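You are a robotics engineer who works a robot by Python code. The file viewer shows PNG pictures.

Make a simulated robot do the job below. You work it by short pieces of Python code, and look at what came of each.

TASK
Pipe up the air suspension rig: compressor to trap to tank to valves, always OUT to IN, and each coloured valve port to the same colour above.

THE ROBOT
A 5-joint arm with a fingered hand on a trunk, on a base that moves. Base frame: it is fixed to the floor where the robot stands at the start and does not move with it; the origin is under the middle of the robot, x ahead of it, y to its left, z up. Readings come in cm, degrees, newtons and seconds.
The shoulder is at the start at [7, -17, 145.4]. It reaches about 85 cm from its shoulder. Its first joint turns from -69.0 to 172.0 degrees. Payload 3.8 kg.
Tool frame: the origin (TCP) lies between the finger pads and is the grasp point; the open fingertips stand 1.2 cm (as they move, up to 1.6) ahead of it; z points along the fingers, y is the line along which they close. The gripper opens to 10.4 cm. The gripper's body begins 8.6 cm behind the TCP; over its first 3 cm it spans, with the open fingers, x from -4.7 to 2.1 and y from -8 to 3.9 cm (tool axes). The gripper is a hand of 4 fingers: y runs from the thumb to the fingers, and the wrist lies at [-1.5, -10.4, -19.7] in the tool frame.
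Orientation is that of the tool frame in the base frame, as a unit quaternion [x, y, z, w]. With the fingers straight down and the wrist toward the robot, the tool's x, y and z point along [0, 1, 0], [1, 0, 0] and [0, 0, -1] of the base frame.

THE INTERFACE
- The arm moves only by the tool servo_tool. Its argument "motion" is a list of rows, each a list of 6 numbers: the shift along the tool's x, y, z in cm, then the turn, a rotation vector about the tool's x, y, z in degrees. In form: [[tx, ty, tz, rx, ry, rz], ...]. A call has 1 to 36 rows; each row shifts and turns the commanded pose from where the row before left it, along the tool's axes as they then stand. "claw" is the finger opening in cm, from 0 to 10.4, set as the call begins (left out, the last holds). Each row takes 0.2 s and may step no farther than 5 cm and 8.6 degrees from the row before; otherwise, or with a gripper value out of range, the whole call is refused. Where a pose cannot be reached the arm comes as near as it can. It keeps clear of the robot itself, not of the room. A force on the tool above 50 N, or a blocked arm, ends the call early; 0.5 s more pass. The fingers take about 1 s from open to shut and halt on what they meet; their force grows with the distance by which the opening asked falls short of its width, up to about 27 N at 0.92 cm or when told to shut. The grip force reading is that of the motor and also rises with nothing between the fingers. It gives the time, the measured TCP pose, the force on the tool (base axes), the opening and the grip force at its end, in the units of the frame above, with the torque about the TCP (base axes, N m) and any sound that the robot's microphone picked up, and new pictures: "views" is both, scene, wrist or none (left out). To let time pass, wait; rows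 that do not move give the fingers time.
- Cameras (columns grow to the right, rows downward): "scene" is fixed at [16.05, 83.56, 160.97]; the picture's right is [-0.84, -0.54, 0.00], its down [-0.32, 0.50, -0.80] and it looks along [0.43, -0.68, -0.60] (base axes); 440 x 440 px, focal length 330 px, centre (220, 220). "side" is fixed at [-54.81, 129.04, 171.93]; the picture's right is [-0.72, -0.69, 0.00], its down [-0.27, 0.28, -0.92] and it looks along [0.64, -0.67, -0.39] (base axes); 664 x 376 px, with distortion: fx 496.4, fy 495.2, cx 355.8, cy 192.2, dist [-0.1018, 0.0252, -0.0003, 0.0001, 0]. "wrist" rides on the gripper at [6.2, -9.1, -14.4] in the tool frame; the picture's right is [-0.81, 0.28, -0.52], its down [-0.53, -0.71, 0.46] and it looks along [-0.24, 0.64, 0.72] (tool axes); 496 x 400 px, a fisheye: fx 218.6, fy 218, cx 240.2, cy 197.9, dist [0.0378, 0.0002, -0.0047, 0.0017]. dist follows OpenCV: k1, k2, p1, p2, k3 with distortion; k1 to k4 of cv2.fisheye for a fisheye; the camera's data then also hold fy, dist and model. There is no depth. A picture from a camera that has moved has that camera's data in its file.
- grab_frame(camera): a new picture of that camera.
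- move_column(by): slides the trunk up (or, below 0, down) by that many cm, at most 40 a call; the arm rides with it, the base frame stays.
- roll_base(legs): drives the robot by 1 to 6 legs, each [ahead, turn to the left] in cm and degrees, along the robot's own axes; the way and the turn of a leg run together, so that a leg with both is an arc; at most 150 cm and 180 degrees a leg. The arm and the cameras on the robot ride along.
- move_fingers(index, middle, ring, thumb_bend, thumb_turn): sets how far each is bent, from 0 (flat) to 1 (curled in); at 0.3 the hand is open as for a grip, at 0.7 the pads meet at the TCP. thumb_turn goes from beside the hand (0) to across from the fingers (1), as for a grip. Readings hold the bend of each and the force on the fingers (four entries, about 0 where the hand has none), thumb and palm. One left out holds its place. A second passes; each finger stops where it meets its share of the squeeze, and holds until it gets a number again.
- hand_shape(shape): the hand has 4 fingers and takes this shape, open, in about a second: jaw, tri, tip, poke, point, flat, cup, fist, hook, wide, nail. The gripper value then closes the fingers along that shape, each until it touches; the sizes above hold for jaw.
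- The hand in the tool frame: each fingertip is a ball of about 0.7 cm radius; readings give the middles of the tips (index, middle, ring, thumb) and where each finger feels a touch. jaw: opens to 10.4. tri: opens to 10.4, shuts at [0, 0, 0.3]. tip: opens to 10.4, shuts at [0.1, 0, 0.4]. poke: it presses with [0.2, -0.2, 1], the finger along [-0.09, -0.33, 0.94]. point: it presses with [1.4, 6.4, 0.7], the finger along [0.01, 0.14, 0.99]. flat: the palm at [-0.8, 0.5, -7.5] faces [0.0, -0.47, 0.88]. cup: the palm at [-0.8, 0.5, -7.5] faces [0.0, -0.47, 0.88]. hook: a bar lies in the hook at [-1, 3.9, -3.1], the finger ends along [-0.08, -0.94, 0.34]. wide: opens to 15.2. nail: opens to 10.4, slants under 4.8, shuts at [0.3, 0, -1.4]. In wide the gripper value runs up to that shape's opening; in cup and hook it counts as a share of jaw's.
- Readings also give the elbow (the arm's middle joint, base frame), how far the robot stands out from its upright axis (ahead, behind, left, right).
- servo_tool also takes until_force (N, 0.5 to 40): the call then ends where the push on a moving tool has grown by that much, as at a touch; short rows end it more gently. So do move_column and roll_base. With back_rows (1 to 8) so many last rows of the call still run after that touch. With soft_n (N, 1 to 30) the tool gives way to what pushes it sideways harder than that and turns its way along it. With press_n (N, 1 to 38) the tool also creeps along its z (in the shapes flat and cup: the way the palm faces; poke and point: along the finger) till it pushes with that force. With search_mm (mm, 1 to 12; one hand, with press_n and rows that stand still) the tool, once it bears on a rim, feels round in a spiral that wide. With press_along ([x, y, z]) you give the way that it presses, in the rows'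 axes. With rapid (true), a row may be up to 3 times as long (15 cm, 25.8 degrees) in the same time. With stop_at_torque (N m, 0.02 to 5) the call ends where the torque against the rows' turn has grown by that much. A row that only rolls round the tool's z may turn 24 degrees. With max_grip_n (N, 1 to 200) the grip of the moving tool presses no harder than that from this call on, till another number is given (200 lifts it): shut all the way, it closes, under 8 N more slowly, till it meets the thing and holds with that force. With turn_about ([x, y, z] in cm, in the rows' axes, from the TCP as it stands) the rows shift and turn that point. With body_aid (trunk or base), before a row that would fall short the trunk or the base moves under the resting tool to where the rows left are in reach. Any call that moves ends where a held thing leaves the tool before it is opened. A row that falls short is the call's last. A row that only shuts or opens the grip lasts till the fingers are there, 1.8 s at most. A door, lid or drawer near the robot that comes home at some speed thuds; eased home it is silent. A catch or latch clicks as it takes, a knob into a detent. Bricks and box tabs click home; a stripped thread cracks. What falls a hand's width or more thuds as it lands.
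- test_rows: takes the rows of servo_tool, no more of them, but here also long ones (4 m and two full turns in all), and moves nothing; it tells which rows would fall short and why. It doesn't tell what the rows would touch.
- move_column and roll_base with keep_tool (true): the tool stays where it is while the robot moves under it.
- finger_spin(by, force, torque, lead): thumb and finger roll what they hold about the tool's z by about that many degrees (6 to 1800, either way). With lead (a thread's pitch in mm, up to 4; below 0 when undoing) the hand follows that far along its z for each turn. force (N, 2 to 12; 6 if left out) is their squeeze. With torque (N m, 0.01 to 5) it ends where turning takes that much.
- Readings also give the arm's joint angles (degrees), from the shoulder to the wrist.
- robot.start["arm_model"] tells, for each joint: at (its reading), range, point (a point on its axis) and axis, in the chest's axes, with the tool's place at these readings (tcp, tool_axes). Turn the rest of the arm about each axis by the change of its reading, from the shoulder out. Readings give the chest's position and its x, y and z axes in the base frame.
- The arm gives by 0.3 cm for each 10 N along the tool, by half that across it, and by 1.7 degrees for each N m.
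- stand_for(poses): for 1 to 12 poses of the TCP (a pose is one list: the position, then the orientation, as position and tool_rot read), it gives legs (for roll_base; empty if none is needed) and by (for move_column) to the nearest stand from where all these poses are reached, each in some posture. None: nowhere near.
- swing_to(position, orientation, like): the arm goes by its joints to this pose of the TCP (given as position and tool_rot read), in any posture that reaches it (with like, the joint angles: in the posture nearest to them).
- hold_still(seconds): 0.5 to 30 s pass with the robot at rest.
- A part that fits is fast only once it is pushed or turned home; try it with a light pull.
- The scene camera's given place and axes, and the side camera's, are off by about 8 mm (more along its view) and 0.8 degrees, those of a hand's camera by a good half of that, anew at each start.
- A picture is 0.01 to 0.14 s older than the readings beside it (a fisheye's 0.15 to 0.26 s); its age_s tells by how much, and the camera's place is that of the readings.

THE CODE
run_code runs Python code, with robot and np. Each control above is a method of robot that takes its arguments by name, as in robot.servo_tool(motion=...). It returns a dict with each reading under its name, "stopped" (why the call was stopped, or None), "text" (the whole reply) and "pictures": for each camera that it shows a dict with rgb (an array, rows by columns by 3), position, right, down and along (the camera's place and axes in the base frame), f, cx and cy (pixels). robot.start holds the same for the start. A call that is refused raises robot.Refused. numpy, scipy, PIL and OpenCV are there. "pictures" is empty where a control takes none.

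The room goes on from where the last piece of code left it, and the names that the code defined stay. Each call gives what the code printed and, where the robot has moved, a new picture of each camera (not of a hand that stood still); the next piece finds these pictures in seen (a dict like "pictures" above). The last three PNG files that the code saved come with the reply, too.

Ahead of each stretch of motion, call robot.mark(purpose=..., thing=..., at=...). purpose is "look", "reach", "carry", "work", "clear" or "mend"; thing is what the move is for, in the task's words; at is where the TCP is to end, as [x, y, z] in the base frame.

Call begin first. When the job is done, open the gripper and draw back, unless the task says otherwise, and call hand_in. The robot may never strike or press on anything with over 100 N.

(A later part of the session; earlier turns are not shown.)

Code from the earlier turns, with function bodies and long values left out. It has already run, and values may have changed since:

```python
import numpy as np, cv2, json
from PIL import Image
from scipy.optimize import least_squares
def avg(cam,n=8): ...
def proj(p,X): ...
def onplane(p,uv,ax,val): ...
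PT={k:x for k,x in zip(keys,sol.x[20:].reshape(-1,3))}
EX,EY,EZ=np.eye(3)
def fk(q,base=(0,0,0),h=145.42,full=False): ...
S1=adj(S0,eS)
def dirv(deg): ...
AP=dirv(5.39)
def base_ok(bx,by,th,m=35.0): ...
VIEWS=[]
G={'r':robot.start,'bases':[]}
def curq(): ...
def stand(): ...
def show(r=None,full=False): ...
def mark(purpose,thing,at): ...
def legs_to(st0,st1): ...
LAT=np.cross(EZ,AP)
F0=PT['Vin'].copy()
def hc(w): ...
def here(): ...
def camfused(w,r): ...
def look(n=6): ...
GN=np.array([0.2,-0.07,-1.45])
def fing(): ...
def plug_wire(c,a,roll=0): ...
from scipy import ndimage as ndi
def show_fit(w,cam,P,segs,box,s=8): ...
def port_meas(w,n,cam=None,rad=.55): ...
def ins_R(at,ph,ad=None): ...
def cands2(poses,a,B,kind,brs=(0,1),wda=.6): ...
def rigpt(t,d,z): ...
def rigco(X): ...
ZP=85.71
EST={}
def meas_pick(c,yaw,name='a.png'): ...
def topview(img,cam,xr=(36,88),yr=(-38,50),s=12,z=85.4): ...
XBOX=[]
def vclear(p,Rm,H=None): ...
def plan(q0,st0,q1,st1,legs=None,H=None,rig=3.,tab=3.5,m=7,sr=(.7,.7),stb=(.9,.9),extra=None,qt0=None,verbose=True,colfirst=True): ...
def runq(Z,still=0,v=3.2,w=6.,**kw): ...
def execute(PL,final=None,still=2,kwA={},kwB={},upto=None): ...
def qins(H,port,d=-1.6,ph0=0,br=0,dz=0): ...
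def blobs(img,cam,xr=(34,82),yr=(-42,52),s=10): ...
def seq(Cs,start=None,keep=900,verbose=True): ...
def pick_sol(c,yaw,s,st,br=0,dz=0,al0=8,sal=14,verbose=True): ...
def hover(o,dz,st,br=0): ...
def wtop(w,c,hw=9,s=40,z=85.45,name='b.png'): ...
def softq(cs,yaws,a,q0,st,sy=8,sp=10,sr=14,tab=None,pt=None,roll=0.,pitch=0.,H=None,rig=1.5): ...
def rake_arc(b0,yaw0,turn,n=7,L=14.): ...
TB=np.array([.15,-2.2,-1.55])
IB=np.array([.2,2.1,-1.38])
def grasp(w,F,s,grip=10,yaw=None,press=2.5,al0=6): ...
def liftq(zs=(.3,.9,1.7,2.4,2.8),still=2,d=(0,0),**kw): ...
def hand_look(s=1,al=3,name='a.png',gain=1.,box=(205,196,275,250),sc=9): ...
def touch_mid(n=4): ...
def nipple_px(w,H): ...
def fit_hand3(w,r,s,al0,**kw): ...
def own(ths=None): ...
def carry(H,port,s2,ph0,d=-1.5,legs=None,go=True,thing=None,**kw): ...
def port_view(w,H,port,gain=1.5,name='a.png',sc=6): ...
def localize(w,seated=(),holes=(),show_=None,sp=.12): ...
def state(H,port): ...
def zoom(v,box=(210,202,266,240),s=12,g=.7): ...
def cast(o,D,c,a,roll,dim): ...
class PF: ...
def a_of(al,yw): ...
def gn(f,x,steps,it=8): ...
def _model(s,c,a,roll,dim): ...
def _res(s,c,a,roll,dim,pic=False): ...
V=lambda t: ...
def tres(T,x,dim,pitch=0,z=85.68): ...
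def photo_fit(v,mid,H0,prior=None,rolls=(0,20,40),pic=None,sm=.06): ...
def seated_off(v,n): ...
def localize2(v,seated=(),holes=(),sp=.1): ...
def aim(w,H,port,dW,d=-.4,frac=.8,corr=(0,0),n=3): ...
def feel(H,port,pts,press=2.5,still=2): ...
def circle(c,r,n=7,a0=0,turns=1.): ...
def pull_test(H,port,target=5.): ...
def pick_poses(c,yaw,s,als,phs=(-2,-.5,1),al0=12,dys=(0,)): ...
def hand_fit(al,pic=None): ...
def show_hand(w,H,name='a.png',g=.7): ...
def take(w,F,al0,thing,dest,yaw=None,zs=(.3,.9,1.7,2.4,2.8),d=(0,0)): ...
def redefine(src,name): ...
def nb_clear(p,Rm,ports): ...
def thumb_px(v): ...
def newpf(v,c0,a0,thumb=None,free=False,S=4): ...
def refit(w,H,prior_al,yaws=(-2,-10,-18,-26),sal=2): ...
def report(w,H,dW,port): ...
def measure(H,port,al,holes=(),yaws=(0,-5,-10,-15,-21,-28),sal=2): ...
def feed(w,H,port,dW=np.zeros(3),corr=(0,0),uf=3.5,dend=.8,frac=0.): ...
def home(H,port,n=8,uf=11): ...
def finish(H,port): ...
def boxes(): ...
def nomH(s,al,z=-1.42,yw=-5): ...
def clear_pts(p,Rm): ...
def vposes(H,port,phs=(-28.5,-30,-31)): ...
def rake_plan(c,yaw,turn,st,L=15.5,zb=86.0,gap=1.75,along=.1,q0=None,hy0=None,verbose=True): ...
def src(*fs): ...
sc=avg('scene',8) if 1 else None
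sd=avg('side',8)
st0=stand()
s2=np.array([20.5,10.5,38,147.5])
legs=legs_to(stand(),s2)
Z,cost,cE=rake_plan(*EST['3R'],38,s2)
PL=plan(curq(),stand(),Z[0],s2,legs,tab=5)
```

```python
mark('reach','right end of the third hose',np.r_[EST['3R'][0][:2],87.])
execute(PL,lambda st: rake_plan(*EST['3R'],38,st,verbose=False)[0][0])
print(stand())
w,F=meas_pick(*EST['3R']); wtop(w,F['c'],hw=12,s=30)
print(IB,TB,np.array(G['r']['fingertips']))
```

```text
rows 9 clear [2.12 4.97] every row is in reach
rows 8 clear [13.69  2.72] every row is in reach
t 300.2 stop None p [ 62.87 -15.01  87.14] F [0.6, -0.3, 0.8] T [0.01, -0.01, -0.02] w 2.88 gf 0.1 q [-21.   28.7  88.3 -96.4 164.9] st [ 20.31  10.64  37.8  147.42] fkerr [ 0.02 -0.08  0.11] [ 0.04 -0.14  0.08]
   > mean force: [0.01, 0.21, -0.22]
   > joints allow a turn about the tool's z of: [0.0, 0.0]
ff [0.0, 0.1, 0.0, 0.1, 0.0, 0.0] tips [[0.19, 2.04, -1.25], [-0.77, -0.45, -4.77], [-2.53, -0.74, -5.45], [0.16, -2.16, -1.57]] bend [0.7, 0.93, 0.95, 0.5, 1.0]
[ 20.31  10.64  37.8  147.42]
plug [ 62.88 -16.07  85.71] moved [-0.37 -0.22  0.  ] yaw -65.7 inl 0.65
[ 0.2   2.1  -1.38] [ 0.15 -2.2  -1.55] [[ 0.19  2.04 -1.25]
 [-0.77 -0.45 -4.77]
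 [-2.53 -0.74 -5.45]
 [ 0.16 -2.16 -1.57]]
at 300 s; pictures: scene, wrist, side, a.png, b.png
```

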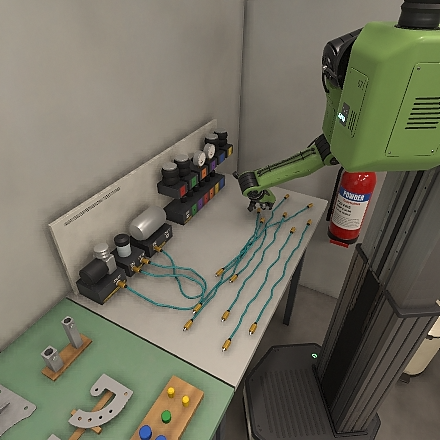

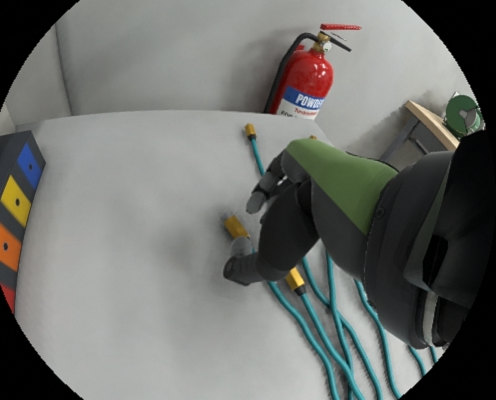

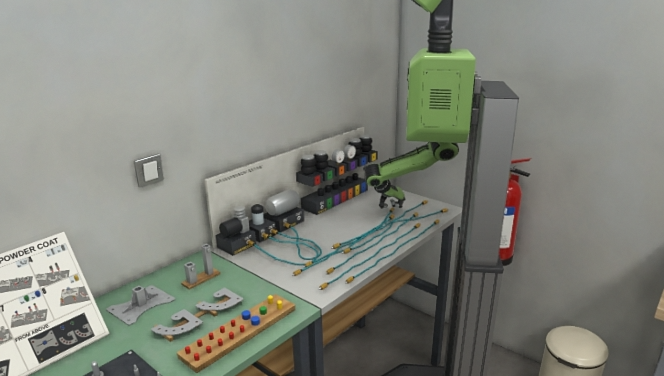

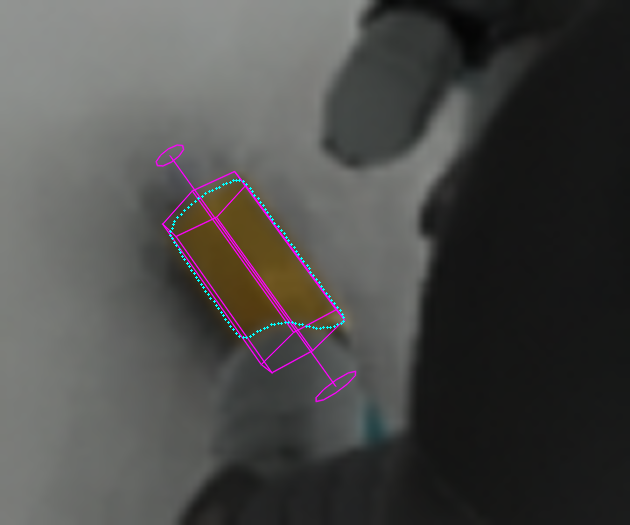

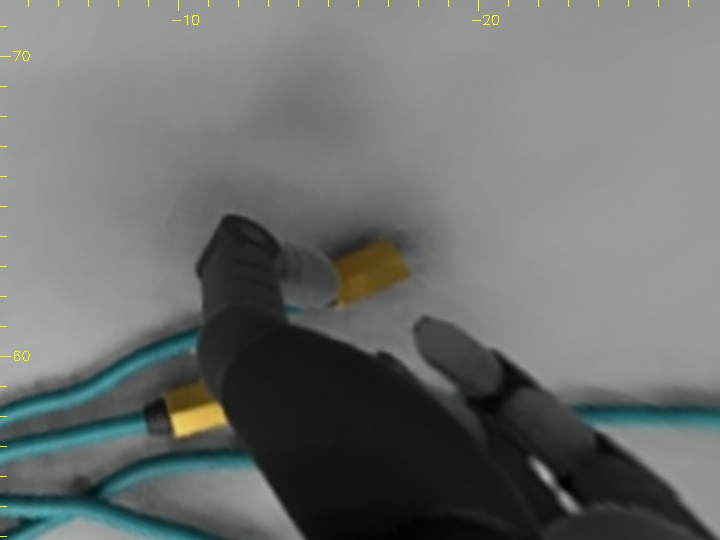

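```python
Z,cost,cE=rake_plan(F['c'],F['yaw'],40,stand(),q0=curq()); print(cE)
mark('work','swing the right end of the third hose toward the rig',cE+[0,0,-1.4])
runq(np.vstack([curq(),Z[1:]]),still=2,v=1.5,w=4); show(); fing()
w,F=meas_pick(cE-[0,0,.29],-26); wtop(w,F['c'],hw=14,s=28);
```

```text
rake cost 3.9
[[ 61.3 -16.9  88.4 -22.8   5.   -3.8  15.7   2.8 -26.   29.9  92.8 -90.9 164.8]
 [ 61.3 -16.9  86.1 -22.5   3.8  -5.1  15.5   0.6 -24.6  28.6  87.8 -86.  163.4]
 [ 65.6 -14.2  86.  -22.6   0.8  -3.3  10.1   0.4 -14.   27.3  79.8 -90.  156.7]
 [ 69.3  -9.3  86.  -23.7  -6.7  -1.4   3.8   0.4   0.2  24.4  67.7 -95.5 148. ]]
[69.78 -8.05 86.  ]
rows 15 clear [3.85 0.37] every row is in reach
t 303.3 stop None p [70.23 -7.69 84.62] F [0.8, -0.2, 0.3] T [-0.01, -0.02, -0.02] w 2.88 gf 0.0 q [  0.4  24.4  67.2 -95.4 148.2] st [ 20.31  10.64  37.81 147.42] fkerr [ 0.06 -0.23  0.01] [0.01 0.   0.07]
   > mean force: [0.04, -0.02, 0.31]
   > joints allow a turn about the tool's z of: [0.0, 0.0]
ff [0.0, 0.0, 0.0, 0.0, 0.1, 0.0] tips [[0.19, 2.04, -1.25], [-0.77, -0.45, -4.77], [-2.53, -0.74, -5.45], [0.16, -2.16, -1.57]] bend [0.71, 0.93, 0.95, 0.5, 1.0]
plug [70.63 -9.81 85.71] moved [ 0.85 -1.76  0.  ] yaw 9.7 inl 0.48
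at 303 s; pictures: scene, wrist, side, a.png, b.png
```

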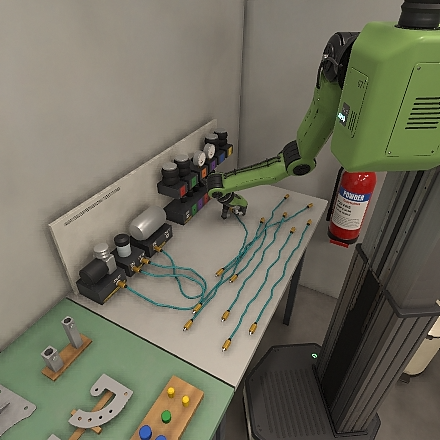

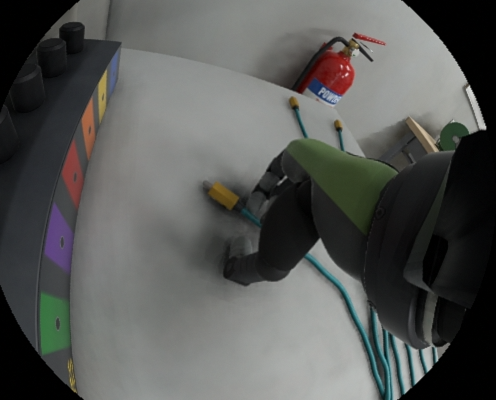

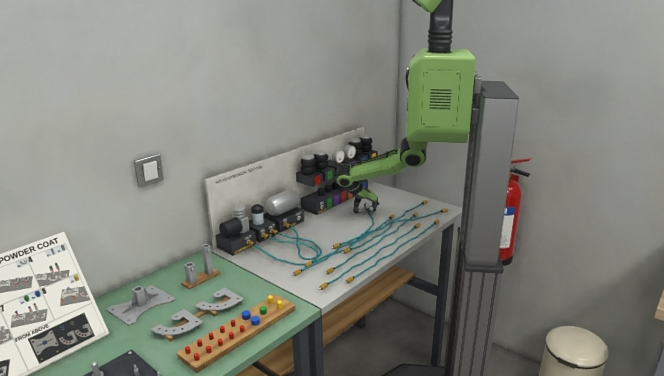

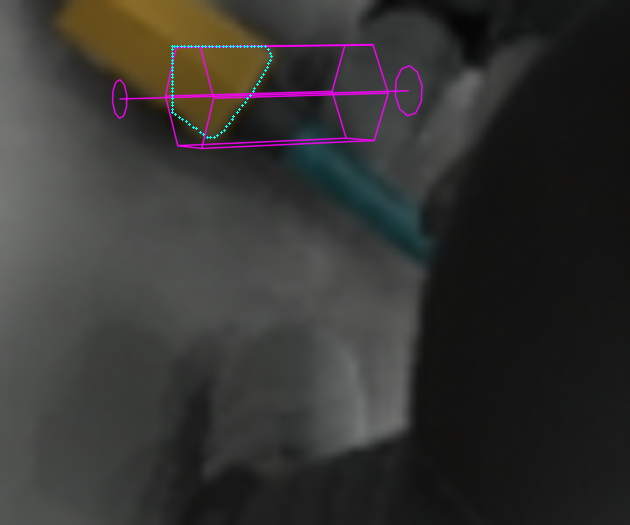

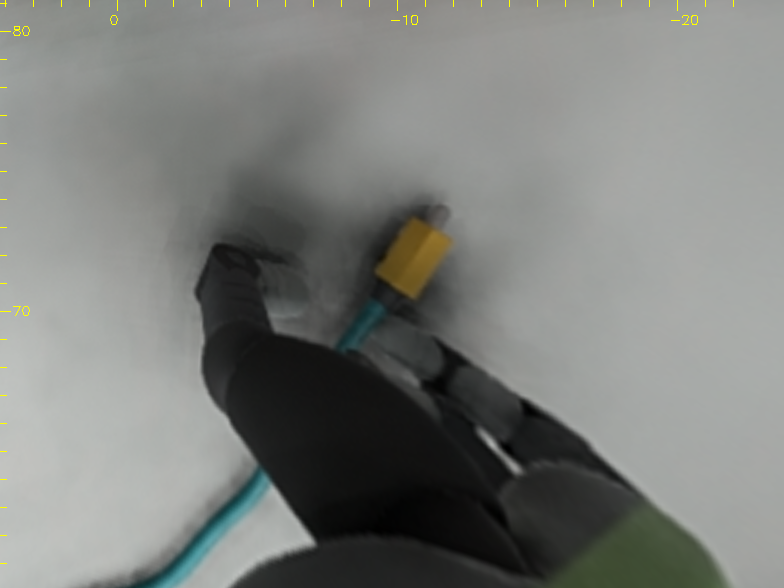

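```python
w,F=meas_pick(np.array([71.9,-10.6,ZP]),-32)
p,Rm=here(); print('IB',p+Rm@IB,'TB',p+Rm@TB,'GN',p+Rm@GN, GN)
for yw in (F['yaw'],F['yaw']+3,F['yaw']+6): o=pick_sol(F['c'],yw,1,stand(),al0=14); print(clear_pts(o['p'],o['R']))
Image.fromarray(show_fit(w,F['cam'],F['P'],plug_wire(F['c'],dirv(F['yaw'])),(180,160,290,265),7)).save('a.png')
```

```text
plug [ 72.07 -10.35  85.71] moved [0.17 0.25 0.  ] yaw -33.5 inl 1.0
IB [69.35 -9.53 85.96] TB [71.04 -5.58 86.22] GN [70.23 -7.55 86.08] [ 0.2  -0.07 -1.45]
al 11.9 s*ph -0.5 dyaw -0.0 cost 0.0 [  5.  26.  58. -94. 156.]
rig 2.41 (pt 11) table -0.04 (pt 2)
al 10.6 s*ph -0.5 dyaw -0.0 cost 0.0 [  4.  26.  59. -93. 153.]
rig 2.46 (pt 11) table -0.04 (pt 2)
al 9.3 s*ph -0.5 dyaw -0.0 cost 0.1 [  3.  26.  60. -93. 150.]
rig 2.51 (pt 11) table -0.04 (pt 2)
at 303 s; pictures: a.png
```

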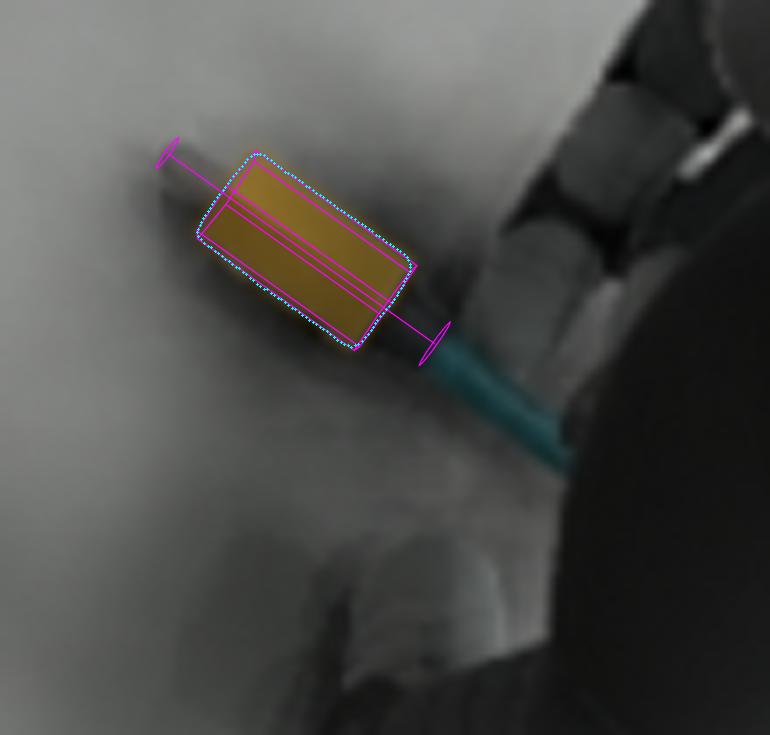

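```python
F2=dict(F,c=F['c']+.55*dirv(F['yaw']+90)+.05*dirv(F['yaw']))
w,H=take(w,F2,13,'right end of the third hose','the blue valve port',yaw=F['yaw']+2.5)
print(H)
```

```text
69, -5.85], [0.31, -1.38, -1.58]] bend [0.74, 0.94, 0.97, 0.5, 1.0]
t 307.9 stop None p [72.04 -9.67 87.17] F [0.2, -0.6, -1.0] T [0.0, 0.04, -0.02] w 0.49 gf 11.4 q [   1.9   26.9   67.4 -100.   154.1] st [ 20.29  10.61  37.82 147.31] fkerr [ 0.15 -0.03  0.09] [-0.05  0.    0.06]
   > mean force: [-0.12, 0.16, 0.04]
   > touch: [[0.47, 0.55, -1.15], -, -, [0.41, -0.82, -1.16]]
   > joints allow a turn about the tool's z of: [0.0, 0.0]
ff [13.4, 0.1, 0.0, 0.0, 13.1, 0.1] tips [[0.61, 0.94, -1.34], [-0.72, -0.22, -5.89], [-2.57, -0.43, -6.57], [0.32, -1.31, -1.48]] bend [0.75, 1.0, 1.0, 0.5, 1.0]
photo al 6.8 yaw -5.7 roll 48 x [ 1.01 -0.05  0.04] sd [1.6 1.4] tip [ 3.4  -0.52 -0.85] noise 23 [(8, 56), (6, 47), (6, 47)]
mid [ 0.34 -0.16 -1.26]
{'c': array([ 1.33, -0.31, -1.1 ]), 'a': array([ 0.99, -0.1 ,  0.12]), 'tip': array([ 3.4 , -0.52, -0.85]), 'x': array([  0.97,  -0.04,   0.12,   1.78,   1.96, -11.91]), 'sd': array([0.02, 0.06, 0.09, 1.37, 1.72, 1.82]), 'P': array([[222.92, 210.08],
       [222.42, 210.58],
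       [222.08, 211.08],
       [221.92, 211.58],
       [221.75, 212.08],
       [221.58, 212.58],
       [221.42, 213.08],
       [221.25, 213.58],
       [221.08, 214.08],
       [221.08, 214.58],
       [220.92, 215.08],
       [220.92, 215.58],
       [220.58, 216.08],
       [220.42, 216.58],
       [220.08, 217.08],
       [219.92, 217.58],
       [219.42, 218.08],
       [219.08, 218.58],
       [218.75, 219.08],
       [218.42, 219.58],
       [217.92, 220.08],
       [217.42, 220.58],
       [217.08, 221.08],
       [216.75, 221.58],
       [216.58, 222.08],
       [216.42, 222.58],
       [216.42, 223.08],
       [216.58, 223.58],
       [216.92, 224.08],
       [217.42, 224.58],
       [217.92, 224.92],
       [218.42, 225.08],
       [218.92, 225.25],
       [219.42, 225.58],
       [219.92, 225.58],
       [220.42, 225.92],
       [220.92, 225.92],
       [221.42, 226.25],
       [221.92, 226.42],
       [222.42, 226.75],
       [222.92, 226.92],
       [223.42, 227.25],
       [223.92, 227.42],
       [224.42, 227.75],
       [224.92, 227.92],
       [225.42, 228.08],
       [225.92, 228.25],
       [226.42, 228.58],
       [226.92, 228.75],
       [227.42, 228.92],
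       [227.92, 229.08],
       [228.42, 229.08],
       [228.92, 229.25],
       [229.42, 229.42],
       [229.92, 229.58],
       [230.42, 229.75],
       [230.92, 229.92],
       [231.42, 230.25],
       [231.92, 230.75],
       [232.42, 230.92],
       [232.92, 231.08],
       [233.42, 231.08],
       [233.92, 231.08],
       [234.42, 230.92],
       [234.92, 230.58],
       [235.42, 230.25],
       [235.92, 229.75],
       [236.42, 229.25],
       [236.92, 228.92],
       [237.42, 228.58],
       [237.92, 228.08],
       [238.42, 227.75],
       [238.92, 227.42],
       [239.42, 227.08],
       [239.92, 227.08],
       [240.42, 226.92],
       [240.92, 226.75],
       [241.42, 226.75],
       [241.92, 226.75],
       [242.42, 226.58],
       [242.92, 226.58],
       [243.42, 226.58],
       [243.92, 226.42],
       [244.42, 226.42],
       [244.92, 226.42],
       [245.42, 226.58],
       [245.92, 226.92],
       [246.42, 227.08],
       [246.92, 227.08],
       [247.42, 226.92],
       [247.92, 226.58],
       [248.08, 226.08],
       [248.42, 225.58],
       [248.58, 225.08],
       [248.92, 224.58],
       [249.08, 224.08],
       [249.25, 223.58],
       [249.25, 223.08],
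       [249.25, 222.58],
       [249.08, 222.08],
       [248.92, 221.58],
       [248.58, 221.08],
       [248.08, 220.75],
       [247.58, 220.42],
       [247.08, 220.25],
       [246.58, 219.92],
       [246.08, 219.75],
       [245.58, 219.42],
       [245.08, 219.08],
       [244.58, 218.92],
       [244.08, 218.75],
       [243.58, 218.25],
       [243.08, 218.08],
       [242.58, 217.92],
       [242.08, 217.75],
       [241.58, 217.42],
       [241.08, 217.25],
       [240.58, 217.08],
       [240.08, 216.92],
       [239.58, 216.75],
       [239.08, 216.75],
       [238.58, 216.42],
       [238.08, 216.25],
       [237.58, 216.08],
       [237.08, 215.92],
       [236.58, 215.75],
       [236.08, 215.42],
       [235.58, 215.25],
       [235.08, 215.08],
       [234.58, 214.92],
       [234.08, 214.42],
       [233.58, 214.25],
       [233.08, 213.92],
       [232.58, 213.75],
       [232.08, 213.42],
       [231.58, 213.08],
       [231.08, 212.92],
       [230.58, 212.75],
       [230.08, 212.58],
       [229.58, 212.42],
       [229.08, 212.25],
       [228.58, 212.08],
       [228.08, 211.92],
       [227.58, 211.75],
       [227.08, 211.42],
       [226.58, 211.08],
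       [226.08, 210.92],
       [225.58, 210.75],
       [225.08, 210.42],
       [224.58, 210.25],
       [224.08, 210.08],
       [223.58, 210.08],
       [223.08, 210.08]]), 'box': (212, 199, 276, 251), 'cam': {'position': array([ 79.82,  -2.24, 102.89]), 'right': array([-0.91,  0.23,  0.34]), 'down': array([-0.01,  0.82, -0.57]), 'along': array([-0.41, -0.52, -0.75]), 'f': 218.6, 'cx': 240.2, 'cy': 197.9, 'fy': 218.0, 'dist': array([ 0.04,  0.  , -0.  ,  0.  ]), 'model': 'fisheye', 'age_s': 0.25, 'rgb': array([[[0, 1, 1],
        [0, 0, 0],
        [0, 0, 1],
        ...,
        [1, 0, 1],
        [1, 0, 1],
        [1, 1, 0]],

       [[0, 1, 0],
        [0, 1, 0],
        [0, 1, 0],
        ...,
        [0, 0, 0],
        [0, 0, 1],
        [0, 0, 0]],

       [[0, 0, 0],
        [0, 0, 0],
        [0, 0, 0],
        ...,
        [0, 0, 0],
        [0, 1, 1],
        [0, 0, 0]],

       ...,

       [[1, 0, 1],
        [0, 0, 0],
        [0, 0, 0],
        ...,
        [0, 0, 1],
        [0, 0, 1],
        [0, 0, 1]],

       [[0, 0, 0],
        [1, 1, 1],
        [1, 0, 0],
        ...,
        [0, 0, 0],
        [0, 0, 0],
        [1, 0, 1]],

       [[0, 0, 0],
        [1, 0, 0],
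        [0, 0, 0],
        ...,
        [0, 0, 1],
        [0, 0, 0],
        [1, 0, 0]]], shape=(400, 496, 3), dtype=uint8), 'tp': array([72.04, -9.71, 87.12]), 'tR': array([[ 0.84, -0.51,  0.17],
       [-0.5 , -0.86, -0.12],
       [ 0.21,  0.02, -0.98]]), 'parts': array([[-0.  ,  0.04,  0.05],
       [-0.15,  0.07, -0.04],
       [ 0.16, -0.11, -0.01]])}, 'cost': np.float64(13.868629702858003), 'al': np.float64(6.81843097911663), 'yaw': np.float64(-5.7190170037589345), 'segs': [[array([ 74.37, -10.03,  89.09]), array([ 74.07, -10.65,  89.23]), array([ 73.92, -11.09,  88.71]), array([ 74.06, -10.91,  88.05]), array([ 74.36, -10.3 ,  87.91]), array([74.52, -9.85, 88.43]), array([ 74.37, -10.03,  89.09])], [array([72.2 , -9.02, 88.88]), array([71.9 , -9.64, 89.02]), array([ 71.75, -10.08,  88.5 ]), array([71.89, -9.91, 87.84]), array([72.19, -9.29, 87.7 ]), array([72.35, -8.85, 88.22]), array([72.2 , -9.02, 88.88])], [array([ 74.37, -10.03,  89.09]), array([72.2 , -9.02, 88.88])], [array([ 74.07, -10.65,  89.23]), array([71.9 , -9.64, 89.02])], [array([ 73.92, -11.09,  88.71]), array([ 71.75, -10.08,  88.5 ])], [array([ 74.06, -10.91,  88.05]), array([71.89, -9.91, 87.84])], [array([ 74.36, -10.3 ,  87.91]), array([72.19, -9.29, 87.7 ])], [array([74.52, -9.85, 88.43]), array([72.35, -8.85, 88.22])], [array([ 75.13, -10.64,  88.65]), array([ 75.1 , -10.67,  88.79]), array([ 75.04, -10.78,  88.87]), array([ 74.98, -10.9 ,  88.87]), array([ 74.94, -11.01,  88.79]), array([ 74.93, -11.06,  88.65]), array([ 74.96, -11.02,  88.52]), array([ 75.02, -10.92,  88.43]), array([ 75.08, -10.79,  88.43]), array([ 75.12, -10.68,  88.52]), array([ 75.13, -10.64,  88.65])], [array([ 75.03, -10.85,  88.65]), array([71.37, -9.15, 88.29])], [array([71.51, -8.85, 88.29]), array([71.47, -8.9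 , 88.48]), array([71.39, -9.05, 88.6 ]), array([71.3 , -9.23, 88.6 ]), array([71.24, -9.39, 88.48]), array([71.23, -9.45, 88.29]), array([71.27, -9.4 , 88.1 ]), array([71.35, -9.26, 87.98]), array([71.44, -9.07, 87.98]), array([71.5 , -8.92, 88.1 ]), array([71.51, -8.85, 88.29])]], 'roll': np.float64(48.28716515783386), 'al0': np.float64(9.784940784439783)}
at 308 s; pictures: scene, wrist, side, a.png
```

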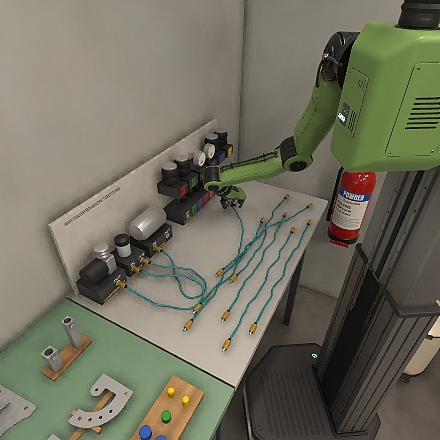

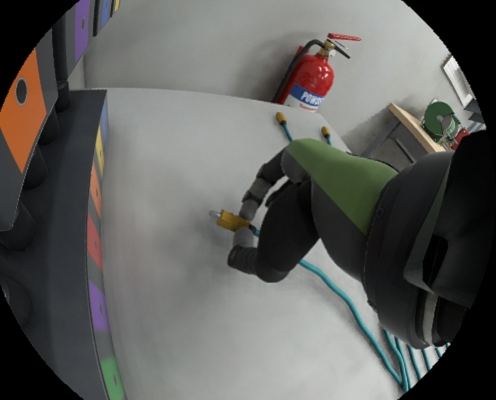

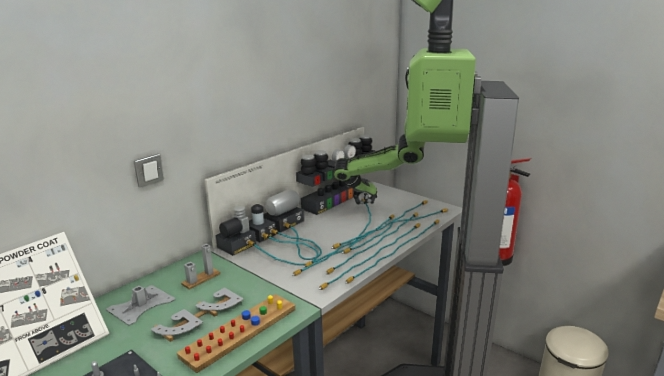

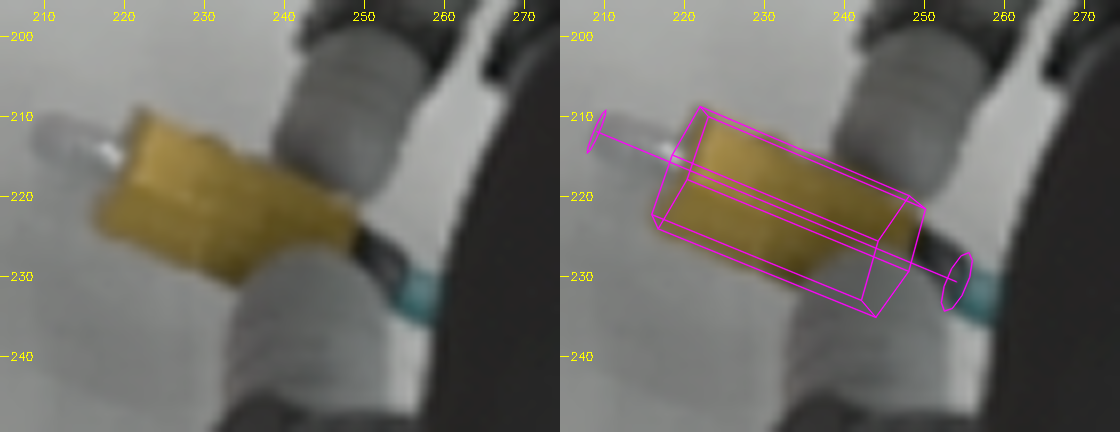

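```python
al=H['al']; 
for ph in (-24,-26,-28,-29,-30,-31,-32,-34):
    print(ph,[clear_pts(PT['Vblue']+d*AP-ins_R(H['a'],ph)@H['tip'],ins_R(H['a'],ph)) for d in(-1.2,.9)])
C=cands2(vposes(H,'Vblue',phs=(-26,-28,-30)),AP,own(stand()[2]+np.arange(-10,50,1.)),'ins',brs=(0,)); C=C[np.argsort(C[:,7])]; print(np.round(C[:14],1))
```

```text
-24 ['rig -0.66 (pt 11) table 0.75 (pt 2)', 'rig -0.66 (pt 11) table 0.75 (pt 2)']
-26 ['rig -0.16 (pt 11) table 0.65 (pt 2)', 'rig -0.16 (pt 11) table 0.65 (pt 2)']
-28 ['rig 0.34 (pt 11) table 0.55 (pt 2)', 'rig 0.34 (pt 11) table 0.55 (pt 2)']
-29 ['rig 0.60 (pt 11) table 0.50 (pt 2)', 'rig 0.60 (pt 11) table 0.50 (pt 2)']
-30 ['rig 0.86 (pt 11) table 0.45 (pt 2)', 'rig 0.86 (pt 11) table 0.45 (pt 2)']
-31 ['rig 1.12 (pt 11) table 0.40 (pt 2)', 'rig 1.12 (pt 11) table 0.40 (pt 2)']
-32 ['rig 1.38 (pt 11) table 0.35 (pt 2)', 'rig 0.93 (pt 11) table 0.35 (pt 2)']
-34 ['rig 1.49 (pt 11) table 0.25 (pt 2)', 'rig 0.39 (pt 11) table 0.25 (pt 2)']
[[ 20.3  10.6  53.8 137.9   6.8 -30.    0.    4.9 -16.6  48.6  57.8 -90.2 138.4  -1.3]
 [ 20.3  10.6  52.8 137.2   6.8 -30.    0.    5.  -16.7  49.2  60.3 -91.9 137.8  -1.3]
 [ 20.3  10.6  54.8 138.7   6.8 -30.    0.    5.  -16.5  48.   55.2 -88.4 139.   -1.3]
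 [ 20.3  10.6  51.8 136.3   6.8 -30.    0.    5.1 -16.7  49.9  62.8 -93.6 137.1  -1.3]
 [ 20.3  10.6  55.8 139.4   6.8 -30.    0.    5.2 -16.2  47.4  52.6 -86.6 139.6  -1.3]
 [ 20.3  10.6  50.8 135.4   6.8 -30.    0.    5.4 -16.7  50.5  65.2 -95.3 136.3  -1.4]
 [ 20.3  10.6  56.8 140.1   6.8 -30.    0.    5.4 -15.9  46.8  49.9 -84.8 140.1  -1.4]
 [ 20.3  10.6  49.8 134.5   6.8 -30.    0.    5.7 -16.6  51.2  67.6 -97.  135.5  -1.4]
 [ 20.3  10.6  52.8 138.6   6.8 -28.    0.    5.8 -15.2  48.1  57.3 -88.5 137.5  -1.3]
 [ 20.3  10.6  51.8 137.8   6.8 -28.    0.    5.8 -15.3  48.7  59.8 -90.3 136.8  -1.3]
 [ 20.3  10.6  57.8 140.7   6.8 -30.    0.    5.9 -15.6  46.3  47.2 -83.  140.6  -1.4]
 [ 20.3  10.6  53.8 139.4   6.8 -28.    0.    5.9 -15.   47.5  54.6 -86.7 138.1  -1.3]
 [ 20.3  10.6  50.8 137.    6.8 -28.    0.    5.9 -15.3  49.3  62.3 -92.1 136.1  -1.3]
 [ 20.3  10.6  54.8 140.1   6.8 -28.    0.    6.1 -14.8  46.9  52.  -84.9 138.7  -1.3]]
at 308 s; pictures: none, as the robot has not moved
```

```python
st=stand(); s2=np.r_[st[:2],55,138.6]
PL=carry(H,'Vblue',s2,-30,d=-1.3,go=False,rig=2.5,tab=3.)
```

```text
roll -31.6
cost 43 legs [[0, 17.181729291837144]] qt [ -25.   48.   81. -107.  123.]
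[[  71  -13   90    3    4  -21    4   -2   30   70 -102  150]
 [  70  -19   92    5    6  -14   -1   -9   36   74 -104  142]
 [  68  -26   95    7    8   -7   -8  -17   42   78 -106  133]
 [  66  -31   99    9   12   -1  -19  -25   48   81 -107  123]
 [  68  -30   99    8   12    1  -19  -25   48   81 -107  123]
 [  71  -26   99    6   12    5  -19  -25   48   81 -107  123]
 [  73  -22   99    4   12    9  -19  -25   48   81 -107  123]
 [  76  -18   99    3   12   14  -19  -25   48   81 -107  123]
 [  77  -16   90    2    3   16  -19  -25   48   81 -107  123]
 [  78  -20   91    2    3   15  -24  -26   50   74 -103  118]
 [  79  -22   90    2    2   14  -21  -25   50   67  -97  121]
 [  80  -23   88    1    1    9   -8  -22   48   62  -93  133]]
along the way in: [(-3, (-33, [1.7, 0.3])), (0, (-31, [1.0, 0.4])), (0.9, (-30, [0.8, 0.5]))]
at 308 s; pictures: none, as the robot has not moved
```

```python
fin=qins(H,'Vblue',-1.3,-30); mark('carry','third hose to the blue valve port',fk(fin(s2),s2[:3],s2[3])[0])
execute(PL,fin,kwB=dict(until_force=7))
w,H,dW=measure(H,'Vblue',al,holes=('Vblue','Vyellow','Vorange'))
```

```text
roll -31.6
rows 11 clear [2.38 2.74] every row is in reach
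roll -31.7
rows 11 clear [1.29 0.38] every row is in reach
t 319.0 stop None p [ 80.65 -23.53  86.72] F [-0.6, -0.2, -0.1] T [-0.01, 0.03, 0.0] w 0.46 gf 12.1 q [-20.1  47.6  60.1 -92.  141.3] st [ 20.32  10.46  54.97 138.48] fkerr [0.07 0.1  0.12] [-0.05  0.14 -0.05]
   > mean force: [-0.04, 0.06, -0.41]
   > touch: [[0.22, 0.41, -0.89], -, -, [0.31, -0.9, -1.04]]
   > joints allow a turn about the tool's z of: [0.0, 0.0]
ff [13.7, 0.0, 0.0, 0.0, 14.1, 0.1] tips [[0.39, 0.93, -1.31], [-0.72, -0.22, -5.89], [-2.57, -0.43, -6.57], [0.28, -1.33, -1.48]] bend [0.75, 1.0, 1.0, 0.5, 1.0]
photo al 7.2 yaw 0.3 roll 49 x [ 0.98  0.02 -0.03] sd [1.5 1.2] tip [ 3.38 -0.16 -0.62] noise 19 [(7, 31)]
hand shift [0. 0. 0.] sd [0.1 0.1 0.1] []
tip rel [-0.26 -1.25  0.01] axis left/up [-5.3  2.6] F [ 0.1 -0.  -0.4]
at 319 s; pictures: scene, wrist, side, a.png
```

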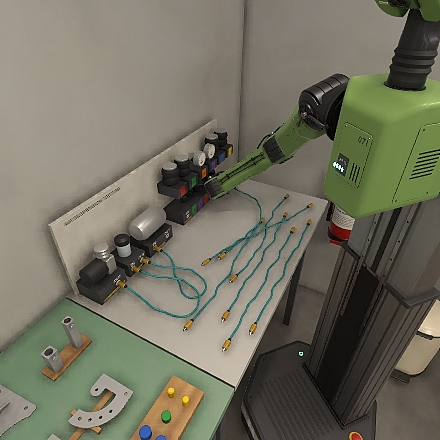

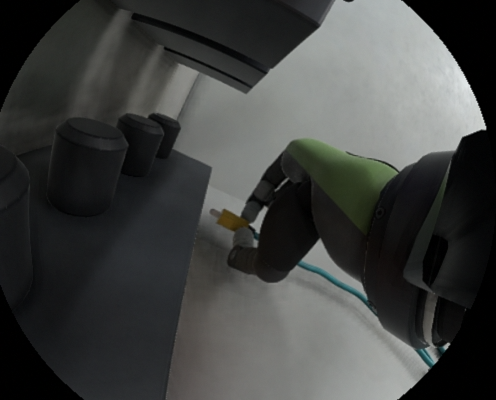

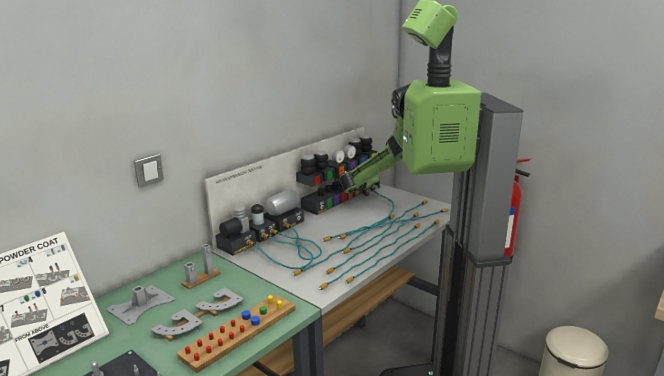

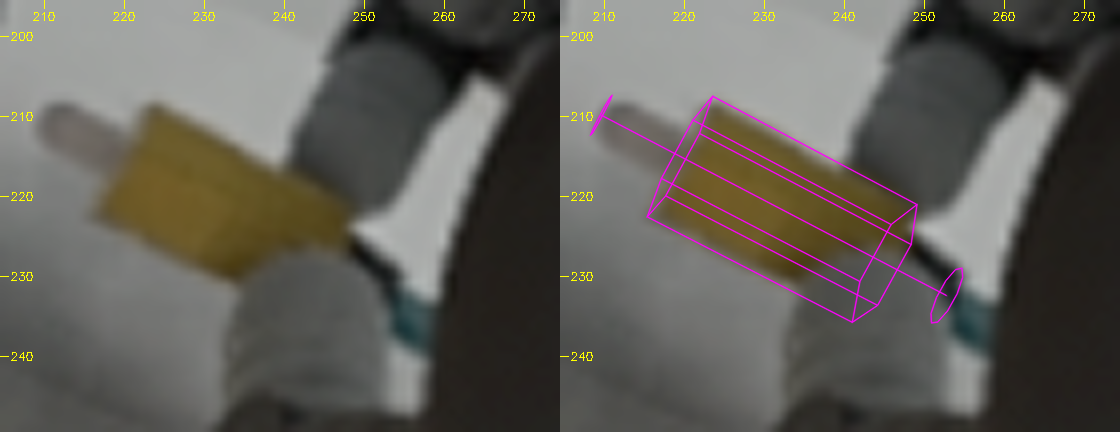

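```python
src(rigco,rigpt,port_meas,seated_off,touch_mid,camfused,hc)
print([(round(r['time_s']),r['grip_width'],r['grasp_force']) for w_,r in VIEWS[-16:]])
print({k:np.round(rigco(v),2).tolist() for k,v in PT.items()})
wv=look(24); cam=hc(wv); print('cam',rigco(cam['position']))
def gam(im,g=2.6): return np.clip(im.astype(float)*g,0,255).astype(np.uint8)
def overlay(w,segs,box,s,g=2.6,cam=None):
    cam=cam or hc(w); im=cv2.resize(gam(w['rgb'][box[1]:box[3],box[0]:box[2]],g),None,fx=s,fy=s,interpolation=cv2.INTER_CUBIC)
    for sg in segs:
        uv=(proj(cam,np.array(sg))-box[:2]+.5)*s-.5
        for q in uv: cv2.circle(im,(int(round(q[0])),int(round(q[1]))),1,(255,0,255),-1)
    return im
VN=['Vgreen','Vpurple','Vred','Vorange','Vyellow','Vblue']
segs=[[rigpt(l,0,90.) for l in np.linspace(-30.3,-5,80)],[rigpt(-30.3,d,90.) for d in np.linspace(0,9,30)]]
for n in VN:
    l=rigco(PT[n])[0]
    for z in(90,92.7): segs.append([rigpt(l+1.3*np.cos(t),4.6+1.3*np.sin(t),z) for t in np.linspace(0,2*np.pi,40)])
Image.fromarray(overlay(wv,segs,(0,0,300,400),3)).save('a.png')
```

```text
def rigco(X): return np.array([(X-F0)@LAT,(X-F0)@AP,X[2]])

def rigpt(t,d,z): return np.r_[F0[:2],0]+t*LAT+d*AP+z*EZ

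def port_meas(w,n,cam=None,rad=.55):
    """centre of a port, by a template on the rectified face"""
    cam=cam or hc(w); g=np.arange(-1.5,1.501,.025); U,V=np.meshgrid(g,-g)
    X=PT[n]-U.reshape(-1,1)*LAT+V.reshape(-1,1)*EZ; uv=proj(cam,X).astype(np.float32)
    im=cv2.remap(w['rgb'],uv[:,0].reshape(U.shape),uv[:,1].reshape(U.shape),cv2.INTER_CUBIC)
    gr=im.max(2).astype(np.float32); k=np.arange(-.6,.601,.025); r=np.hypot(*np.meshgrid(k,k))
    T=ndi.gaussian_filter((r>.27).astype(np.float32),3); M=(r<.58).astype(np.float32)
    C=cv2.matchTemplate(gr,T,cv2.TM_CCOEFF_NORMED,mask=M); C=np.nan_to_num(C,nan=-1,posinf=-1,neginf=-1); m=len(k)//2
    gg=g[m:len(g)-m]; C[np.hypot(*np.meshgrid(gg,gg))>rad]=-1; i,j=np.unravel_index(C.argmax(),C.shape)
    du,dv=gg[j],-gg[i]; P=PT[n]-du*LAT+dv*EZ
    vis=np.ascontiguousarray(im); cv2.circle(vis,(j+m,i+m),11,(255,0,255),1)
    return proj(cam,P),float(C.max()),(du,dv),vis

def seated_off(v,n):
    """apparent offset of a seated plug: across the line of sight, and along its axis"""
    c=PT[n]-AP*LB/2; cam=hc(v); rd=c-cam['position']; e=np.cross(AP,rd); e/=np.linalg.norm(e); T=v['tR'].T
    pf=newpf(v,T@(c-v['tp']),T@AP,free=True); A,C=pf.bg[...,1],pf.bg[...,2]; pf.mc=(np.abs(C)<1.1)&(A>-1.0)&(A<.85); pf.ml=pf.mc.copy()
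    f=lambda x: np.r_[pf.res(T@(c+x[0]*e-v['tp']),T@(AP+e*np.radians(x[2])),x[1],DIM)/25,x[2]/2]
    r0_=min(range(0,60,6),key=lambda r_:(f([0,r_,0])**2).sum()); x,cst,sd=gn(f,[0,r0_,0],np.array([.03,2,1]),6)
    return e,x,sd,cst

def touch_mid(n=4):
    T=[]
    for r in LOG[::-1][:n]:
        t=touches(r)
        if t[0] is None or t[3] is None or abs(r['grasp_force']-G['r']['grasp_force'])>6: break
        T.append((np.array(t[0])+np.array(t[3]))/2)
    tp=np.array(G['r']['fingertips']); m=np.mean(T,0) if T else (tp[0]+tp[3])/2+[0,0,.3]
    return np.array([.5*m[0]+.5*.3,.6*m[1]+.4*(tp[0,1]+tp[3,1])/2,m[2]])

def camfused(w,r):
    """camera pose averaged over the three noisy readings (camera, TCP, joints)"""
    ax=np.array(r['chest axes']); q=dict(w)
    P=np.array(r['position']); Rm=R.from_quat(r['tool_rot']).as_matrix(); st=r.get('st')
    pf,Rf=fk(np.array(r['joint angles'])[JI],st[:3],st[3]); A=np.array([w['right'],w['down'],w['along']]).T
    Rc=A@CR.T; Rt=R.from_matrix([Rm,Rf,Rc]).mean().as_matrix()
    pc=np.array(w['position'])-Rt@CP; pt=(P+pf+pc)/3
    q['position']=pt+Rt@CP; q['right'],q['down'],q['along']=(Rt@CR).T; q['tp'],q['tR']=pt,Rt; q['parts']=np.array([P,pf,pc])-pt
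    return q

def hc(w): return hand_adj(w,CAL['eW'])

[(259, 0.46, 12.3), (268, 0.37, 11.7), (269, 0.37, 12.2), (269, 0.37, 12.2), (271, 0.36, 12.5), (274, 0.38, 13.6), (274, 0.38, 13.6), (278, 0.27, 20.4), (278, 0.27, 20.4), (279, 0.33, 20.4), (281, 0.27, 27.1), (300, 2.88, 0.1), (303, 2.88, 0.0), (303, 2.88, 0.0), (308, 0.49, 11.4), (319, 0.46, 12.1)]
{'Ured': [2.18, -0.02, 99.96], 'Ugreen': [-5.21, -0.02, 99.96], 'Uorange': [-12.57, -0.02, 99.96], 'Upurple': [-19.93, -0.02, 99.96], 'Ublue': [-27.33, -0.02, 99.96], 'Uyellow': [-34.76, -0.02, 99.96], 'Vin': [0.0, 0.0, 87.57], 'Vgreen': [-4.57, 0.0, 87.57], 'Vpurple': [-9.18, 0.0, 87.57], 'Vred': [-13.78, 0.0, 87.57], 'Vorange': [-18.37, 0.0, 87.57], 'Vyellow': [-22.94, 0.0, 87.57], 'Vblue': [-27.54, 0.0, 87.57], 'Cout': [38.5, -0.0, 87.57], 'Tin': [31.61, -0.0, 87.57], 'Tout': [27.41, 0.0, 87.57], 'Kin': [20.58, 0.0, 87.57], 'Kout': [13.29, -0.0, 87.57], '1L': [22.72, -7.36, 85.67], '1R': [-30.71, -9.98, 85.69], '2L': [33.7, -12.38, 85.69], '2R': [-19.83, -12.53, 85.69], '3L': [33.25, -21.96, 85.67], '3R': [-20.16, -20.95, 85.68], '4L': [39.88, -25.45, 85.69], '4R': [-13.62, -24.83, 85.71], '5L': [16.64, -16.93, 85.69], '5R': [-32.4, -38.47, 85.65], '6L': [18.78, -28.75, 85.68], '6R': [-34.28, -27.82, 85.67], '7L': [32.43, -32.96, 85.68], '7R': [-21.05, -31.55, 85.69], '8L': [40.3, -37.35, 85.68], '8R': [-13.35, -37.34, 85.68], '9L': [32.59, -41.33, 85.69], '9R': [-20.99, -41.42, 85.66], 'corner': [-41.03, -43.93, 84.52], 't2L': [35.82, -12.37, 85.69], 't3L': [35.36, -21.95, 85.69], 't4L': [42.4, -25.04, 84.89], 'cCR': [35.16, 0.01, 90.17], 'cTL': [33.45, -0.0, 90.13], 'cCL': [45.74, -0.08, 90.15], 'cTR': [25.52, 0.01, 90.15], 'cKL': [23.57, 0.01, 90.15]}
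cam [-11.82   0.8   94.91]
at 319 s; pictures: a.png
```

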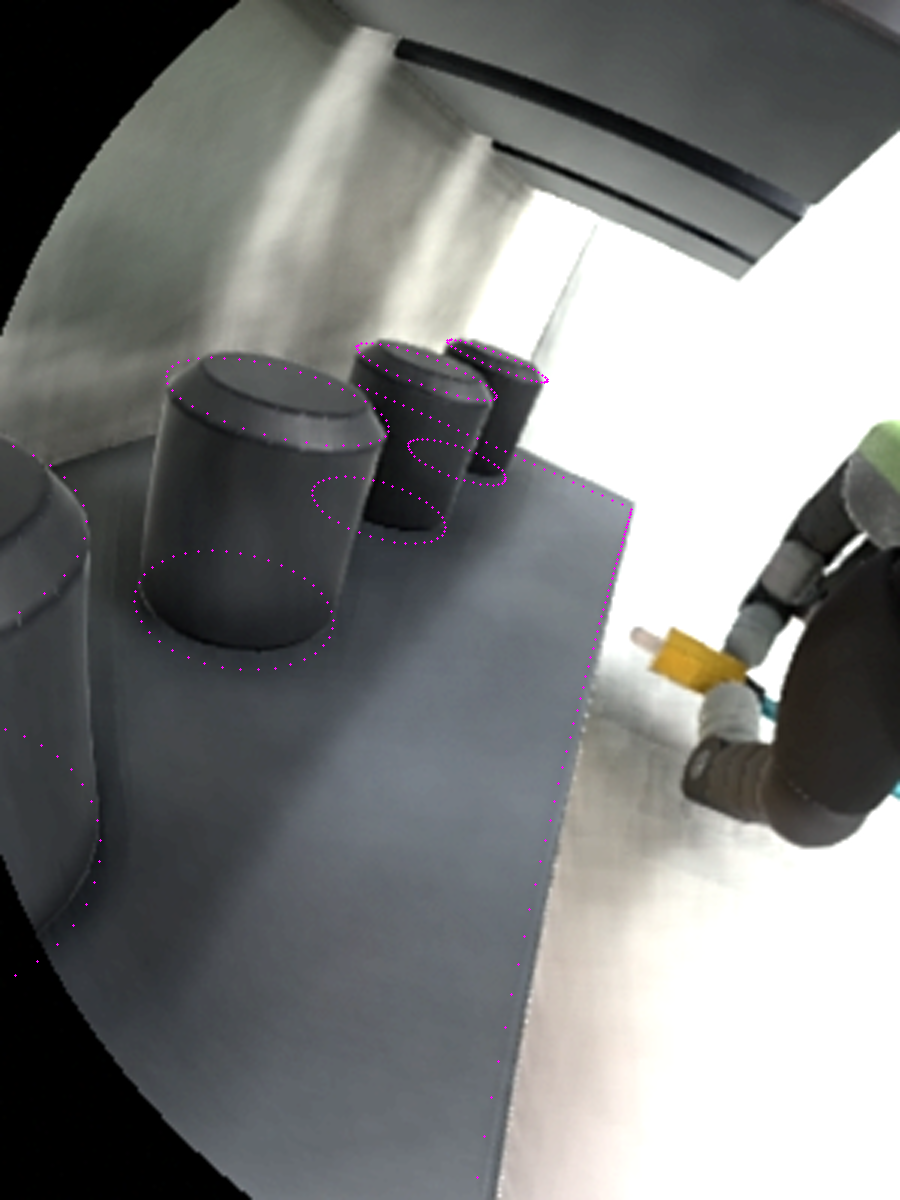

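```python
KN=dict(r=1.3,d=4.6,zs=92.5,rt=1.05,zt=92.8,zb=90.15,lr=-30.3,de=0.)
def knob_curves(cp,K):
    """model curves (rig coordinates) seen from cp: (points, polarity along the given outward offset)"""
    out=[]
    l0=min(cp[0]+1.0,2.5); ls=np.linspace(-30,l0,50); out.append(('front',np.c_[ls,np.full(50,K['de']),np.full(50,K['zb'])],np.array([0,-1,0.]),1))
    for i,n in enumerate(VN):
        l=rigco(PT[n])[0]; v=np.array([cp[0]-l,cp[1]-K['d']]); D=np.hypot(*v); a0=np.arctan2(v[1],v[0])
        if v[0]<1 or v[0]>12.5: continue
        ha=np.arccos(K['r']/D)
        def ring(r,z,ts): return np.c_[l+r*np.cos(ts),K['d']+r*np.sin(ts),np.full(len(ts),z)],np.c_[np.cos(ts),np.sin(ts),0*ts]
        P,N=ring(K['r'],K['zb'],a0+np.linspace(-.55 if v[0]<8 else .25,.85,12)*ha); out.append(('base'+n,P,N,1))
        t=a0+ha; zz=np.linspace(90.5,92.2,8); out.append(('sideF'+n,np.c_[np.full(8,l+K['r']*np.cos(t)),np.full(8,K['d']+K['r']*np.sin(t)),zz],np.array([np.cos(t),np.sin(t),0]),0))
        if v[0]<8: t=a0-ha; zz=np.linspace(90.4,91.4,6); out.append(('sideB'+n,np.c_[np.full(6,l+K['r']*np.cos(t)),np.full(6,K['d']+K['r']*np.sin(t)),zz],np.array([np.cos(t),np.sin(t),0]),0))
    return out
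RM=np.array([LAT,AP,EZ])
def r2w(Q): return np.r_[F0[:2],0]+Q@RM
def snap(gr,uv,nrm,pol,rng):
    ts=np.arange(-rng,rng+.01,.25); tg=np.c_[-nrm[:,1],nrm[:,0]]; prof=0
    for o in(-1,0,1): X=uv[:,None]+ts[None,:,None]*nrm[:,None]+o*tg[:,None]; prof=prof+ndi.map_coordinates(gr,[X[...,1],X[...,0]],order=1,mode='nearest')
    g=ndi.gaussian_filter1d(prof/3,2,axis=1,order=1)*4; g=np.abs(g) if pol==0 else g*pol; k=g.argmax(1); ok=(k>1)&(k<len(ts)-2)
    return uv+ts[k][:,None]*nrm,g.max(1)*ok
def knobfit(w,free=(),sp=.12,pic='b.png',K=None):
    K=dict(K or KN); cam=hc(w); cp0=rigco(cam['position']); gr=np.log(ndi.gaussian_filter(w['rgb'].astype(float).mean(2),.5)+25); x=np.r_[0,0,0,[K[k] for k in free]]
    def model(x,ref=None):
        K2=dict(K,**dict(zip(free,x[3:]))); cs=knob_curves(cp0 if 1 else cp0+x[:3],K2); P=np.vstack([c[1] for c in cs]); N=np.vstack([np.broadcast_to(c[2],c[1].shape) for c in cs])
        uv=proj(cam,r2w(P-x[:3])); return cs,uv,proj(cam,r2w(P+.05*N-x[:3]))-uv
    for rng in(8,4,2.5):
        cs,uv,out=model(x); tg=np.vstack([np.gradient(uv[i0:i0+len(c[1])],axis=0) for c,i0 in zip(cs,np.cumsum([0]+[len(c[1]) for c in cs]))]); nr=np.c_[-tg[:,1],tg[:,0]]; nr/=np.linalg.norm(nr,axis=1)[:,None]; nr*=np.sign((nr*out).sum(1))[:,None]
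        pol=np.concatenate([[c[3]]*len(c[1]) for c in cs]); E=np.zeros_like(uv); S=np.zeros(len(uv))
        for p_ in(0,1): k=pol==p_; E[k],S[k]=snap(gr,uv[k],nr[k],p_,rng)
        ok=(S>.012)&(np.hypot(uv[:,0]-240,uv[:,1]-198)<238)&(uv[:,1]<394)&(uv[:,1]>5)
        f=lambda x: np.r_[((model(x)[1]-E)*nr).sum(1)[ok]/1.0,x[:3]/sp]
        s_=least_squares(f,x,loss='soft_l1',f_scale=.7); x=s_.x
    sd=np.sqrt(np.diag(np.linalg.pinv(s_.jac.T@s_.jac))); print('knob fit',np.round(x,2),'sd',np.round(sd,2),'rms %.2f n %d'%(np.sqrt(np.mean(s_.fun[:-3]**2)),ok.sum()))
    if pic:
        im=cv2.resize(gam(w['rgb'][:,:300]),None,fx=3,fy=3,interpolation=cv2.INTER_CUBIC)
        for q,e in zip(model(x)[1][ok],E[ok]): cv2.circle(im,tuple(int(round(v)) for v in (q+.5)*3-.5),1,(255,0,255),-1); cv2.circle(im,tuple(int(round(v)) for v in (e+.5)*3-.5),1,(0,255,0),-1)
        Image.fromarray(im[200:]).save(pic)
    return x
x=knobfit(wv,free=('r','d'),sp=.3)
x=knobfit(w,free=('r','d'),sp=.3,pic=None)
```

```text
knob fit [ 0.11  0.1  -0.01  1.26  4.72] sd [0.04 0.01 0.04 0.01 0.04] rms 0.69 n 85
knob fit [ 0.11  0.1  -0.01  1.26  4.72] sd [0.04 0.01 0.04 0.01 0.04] rms 0.71 n 85
at 319 s; pictures: b.png
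```

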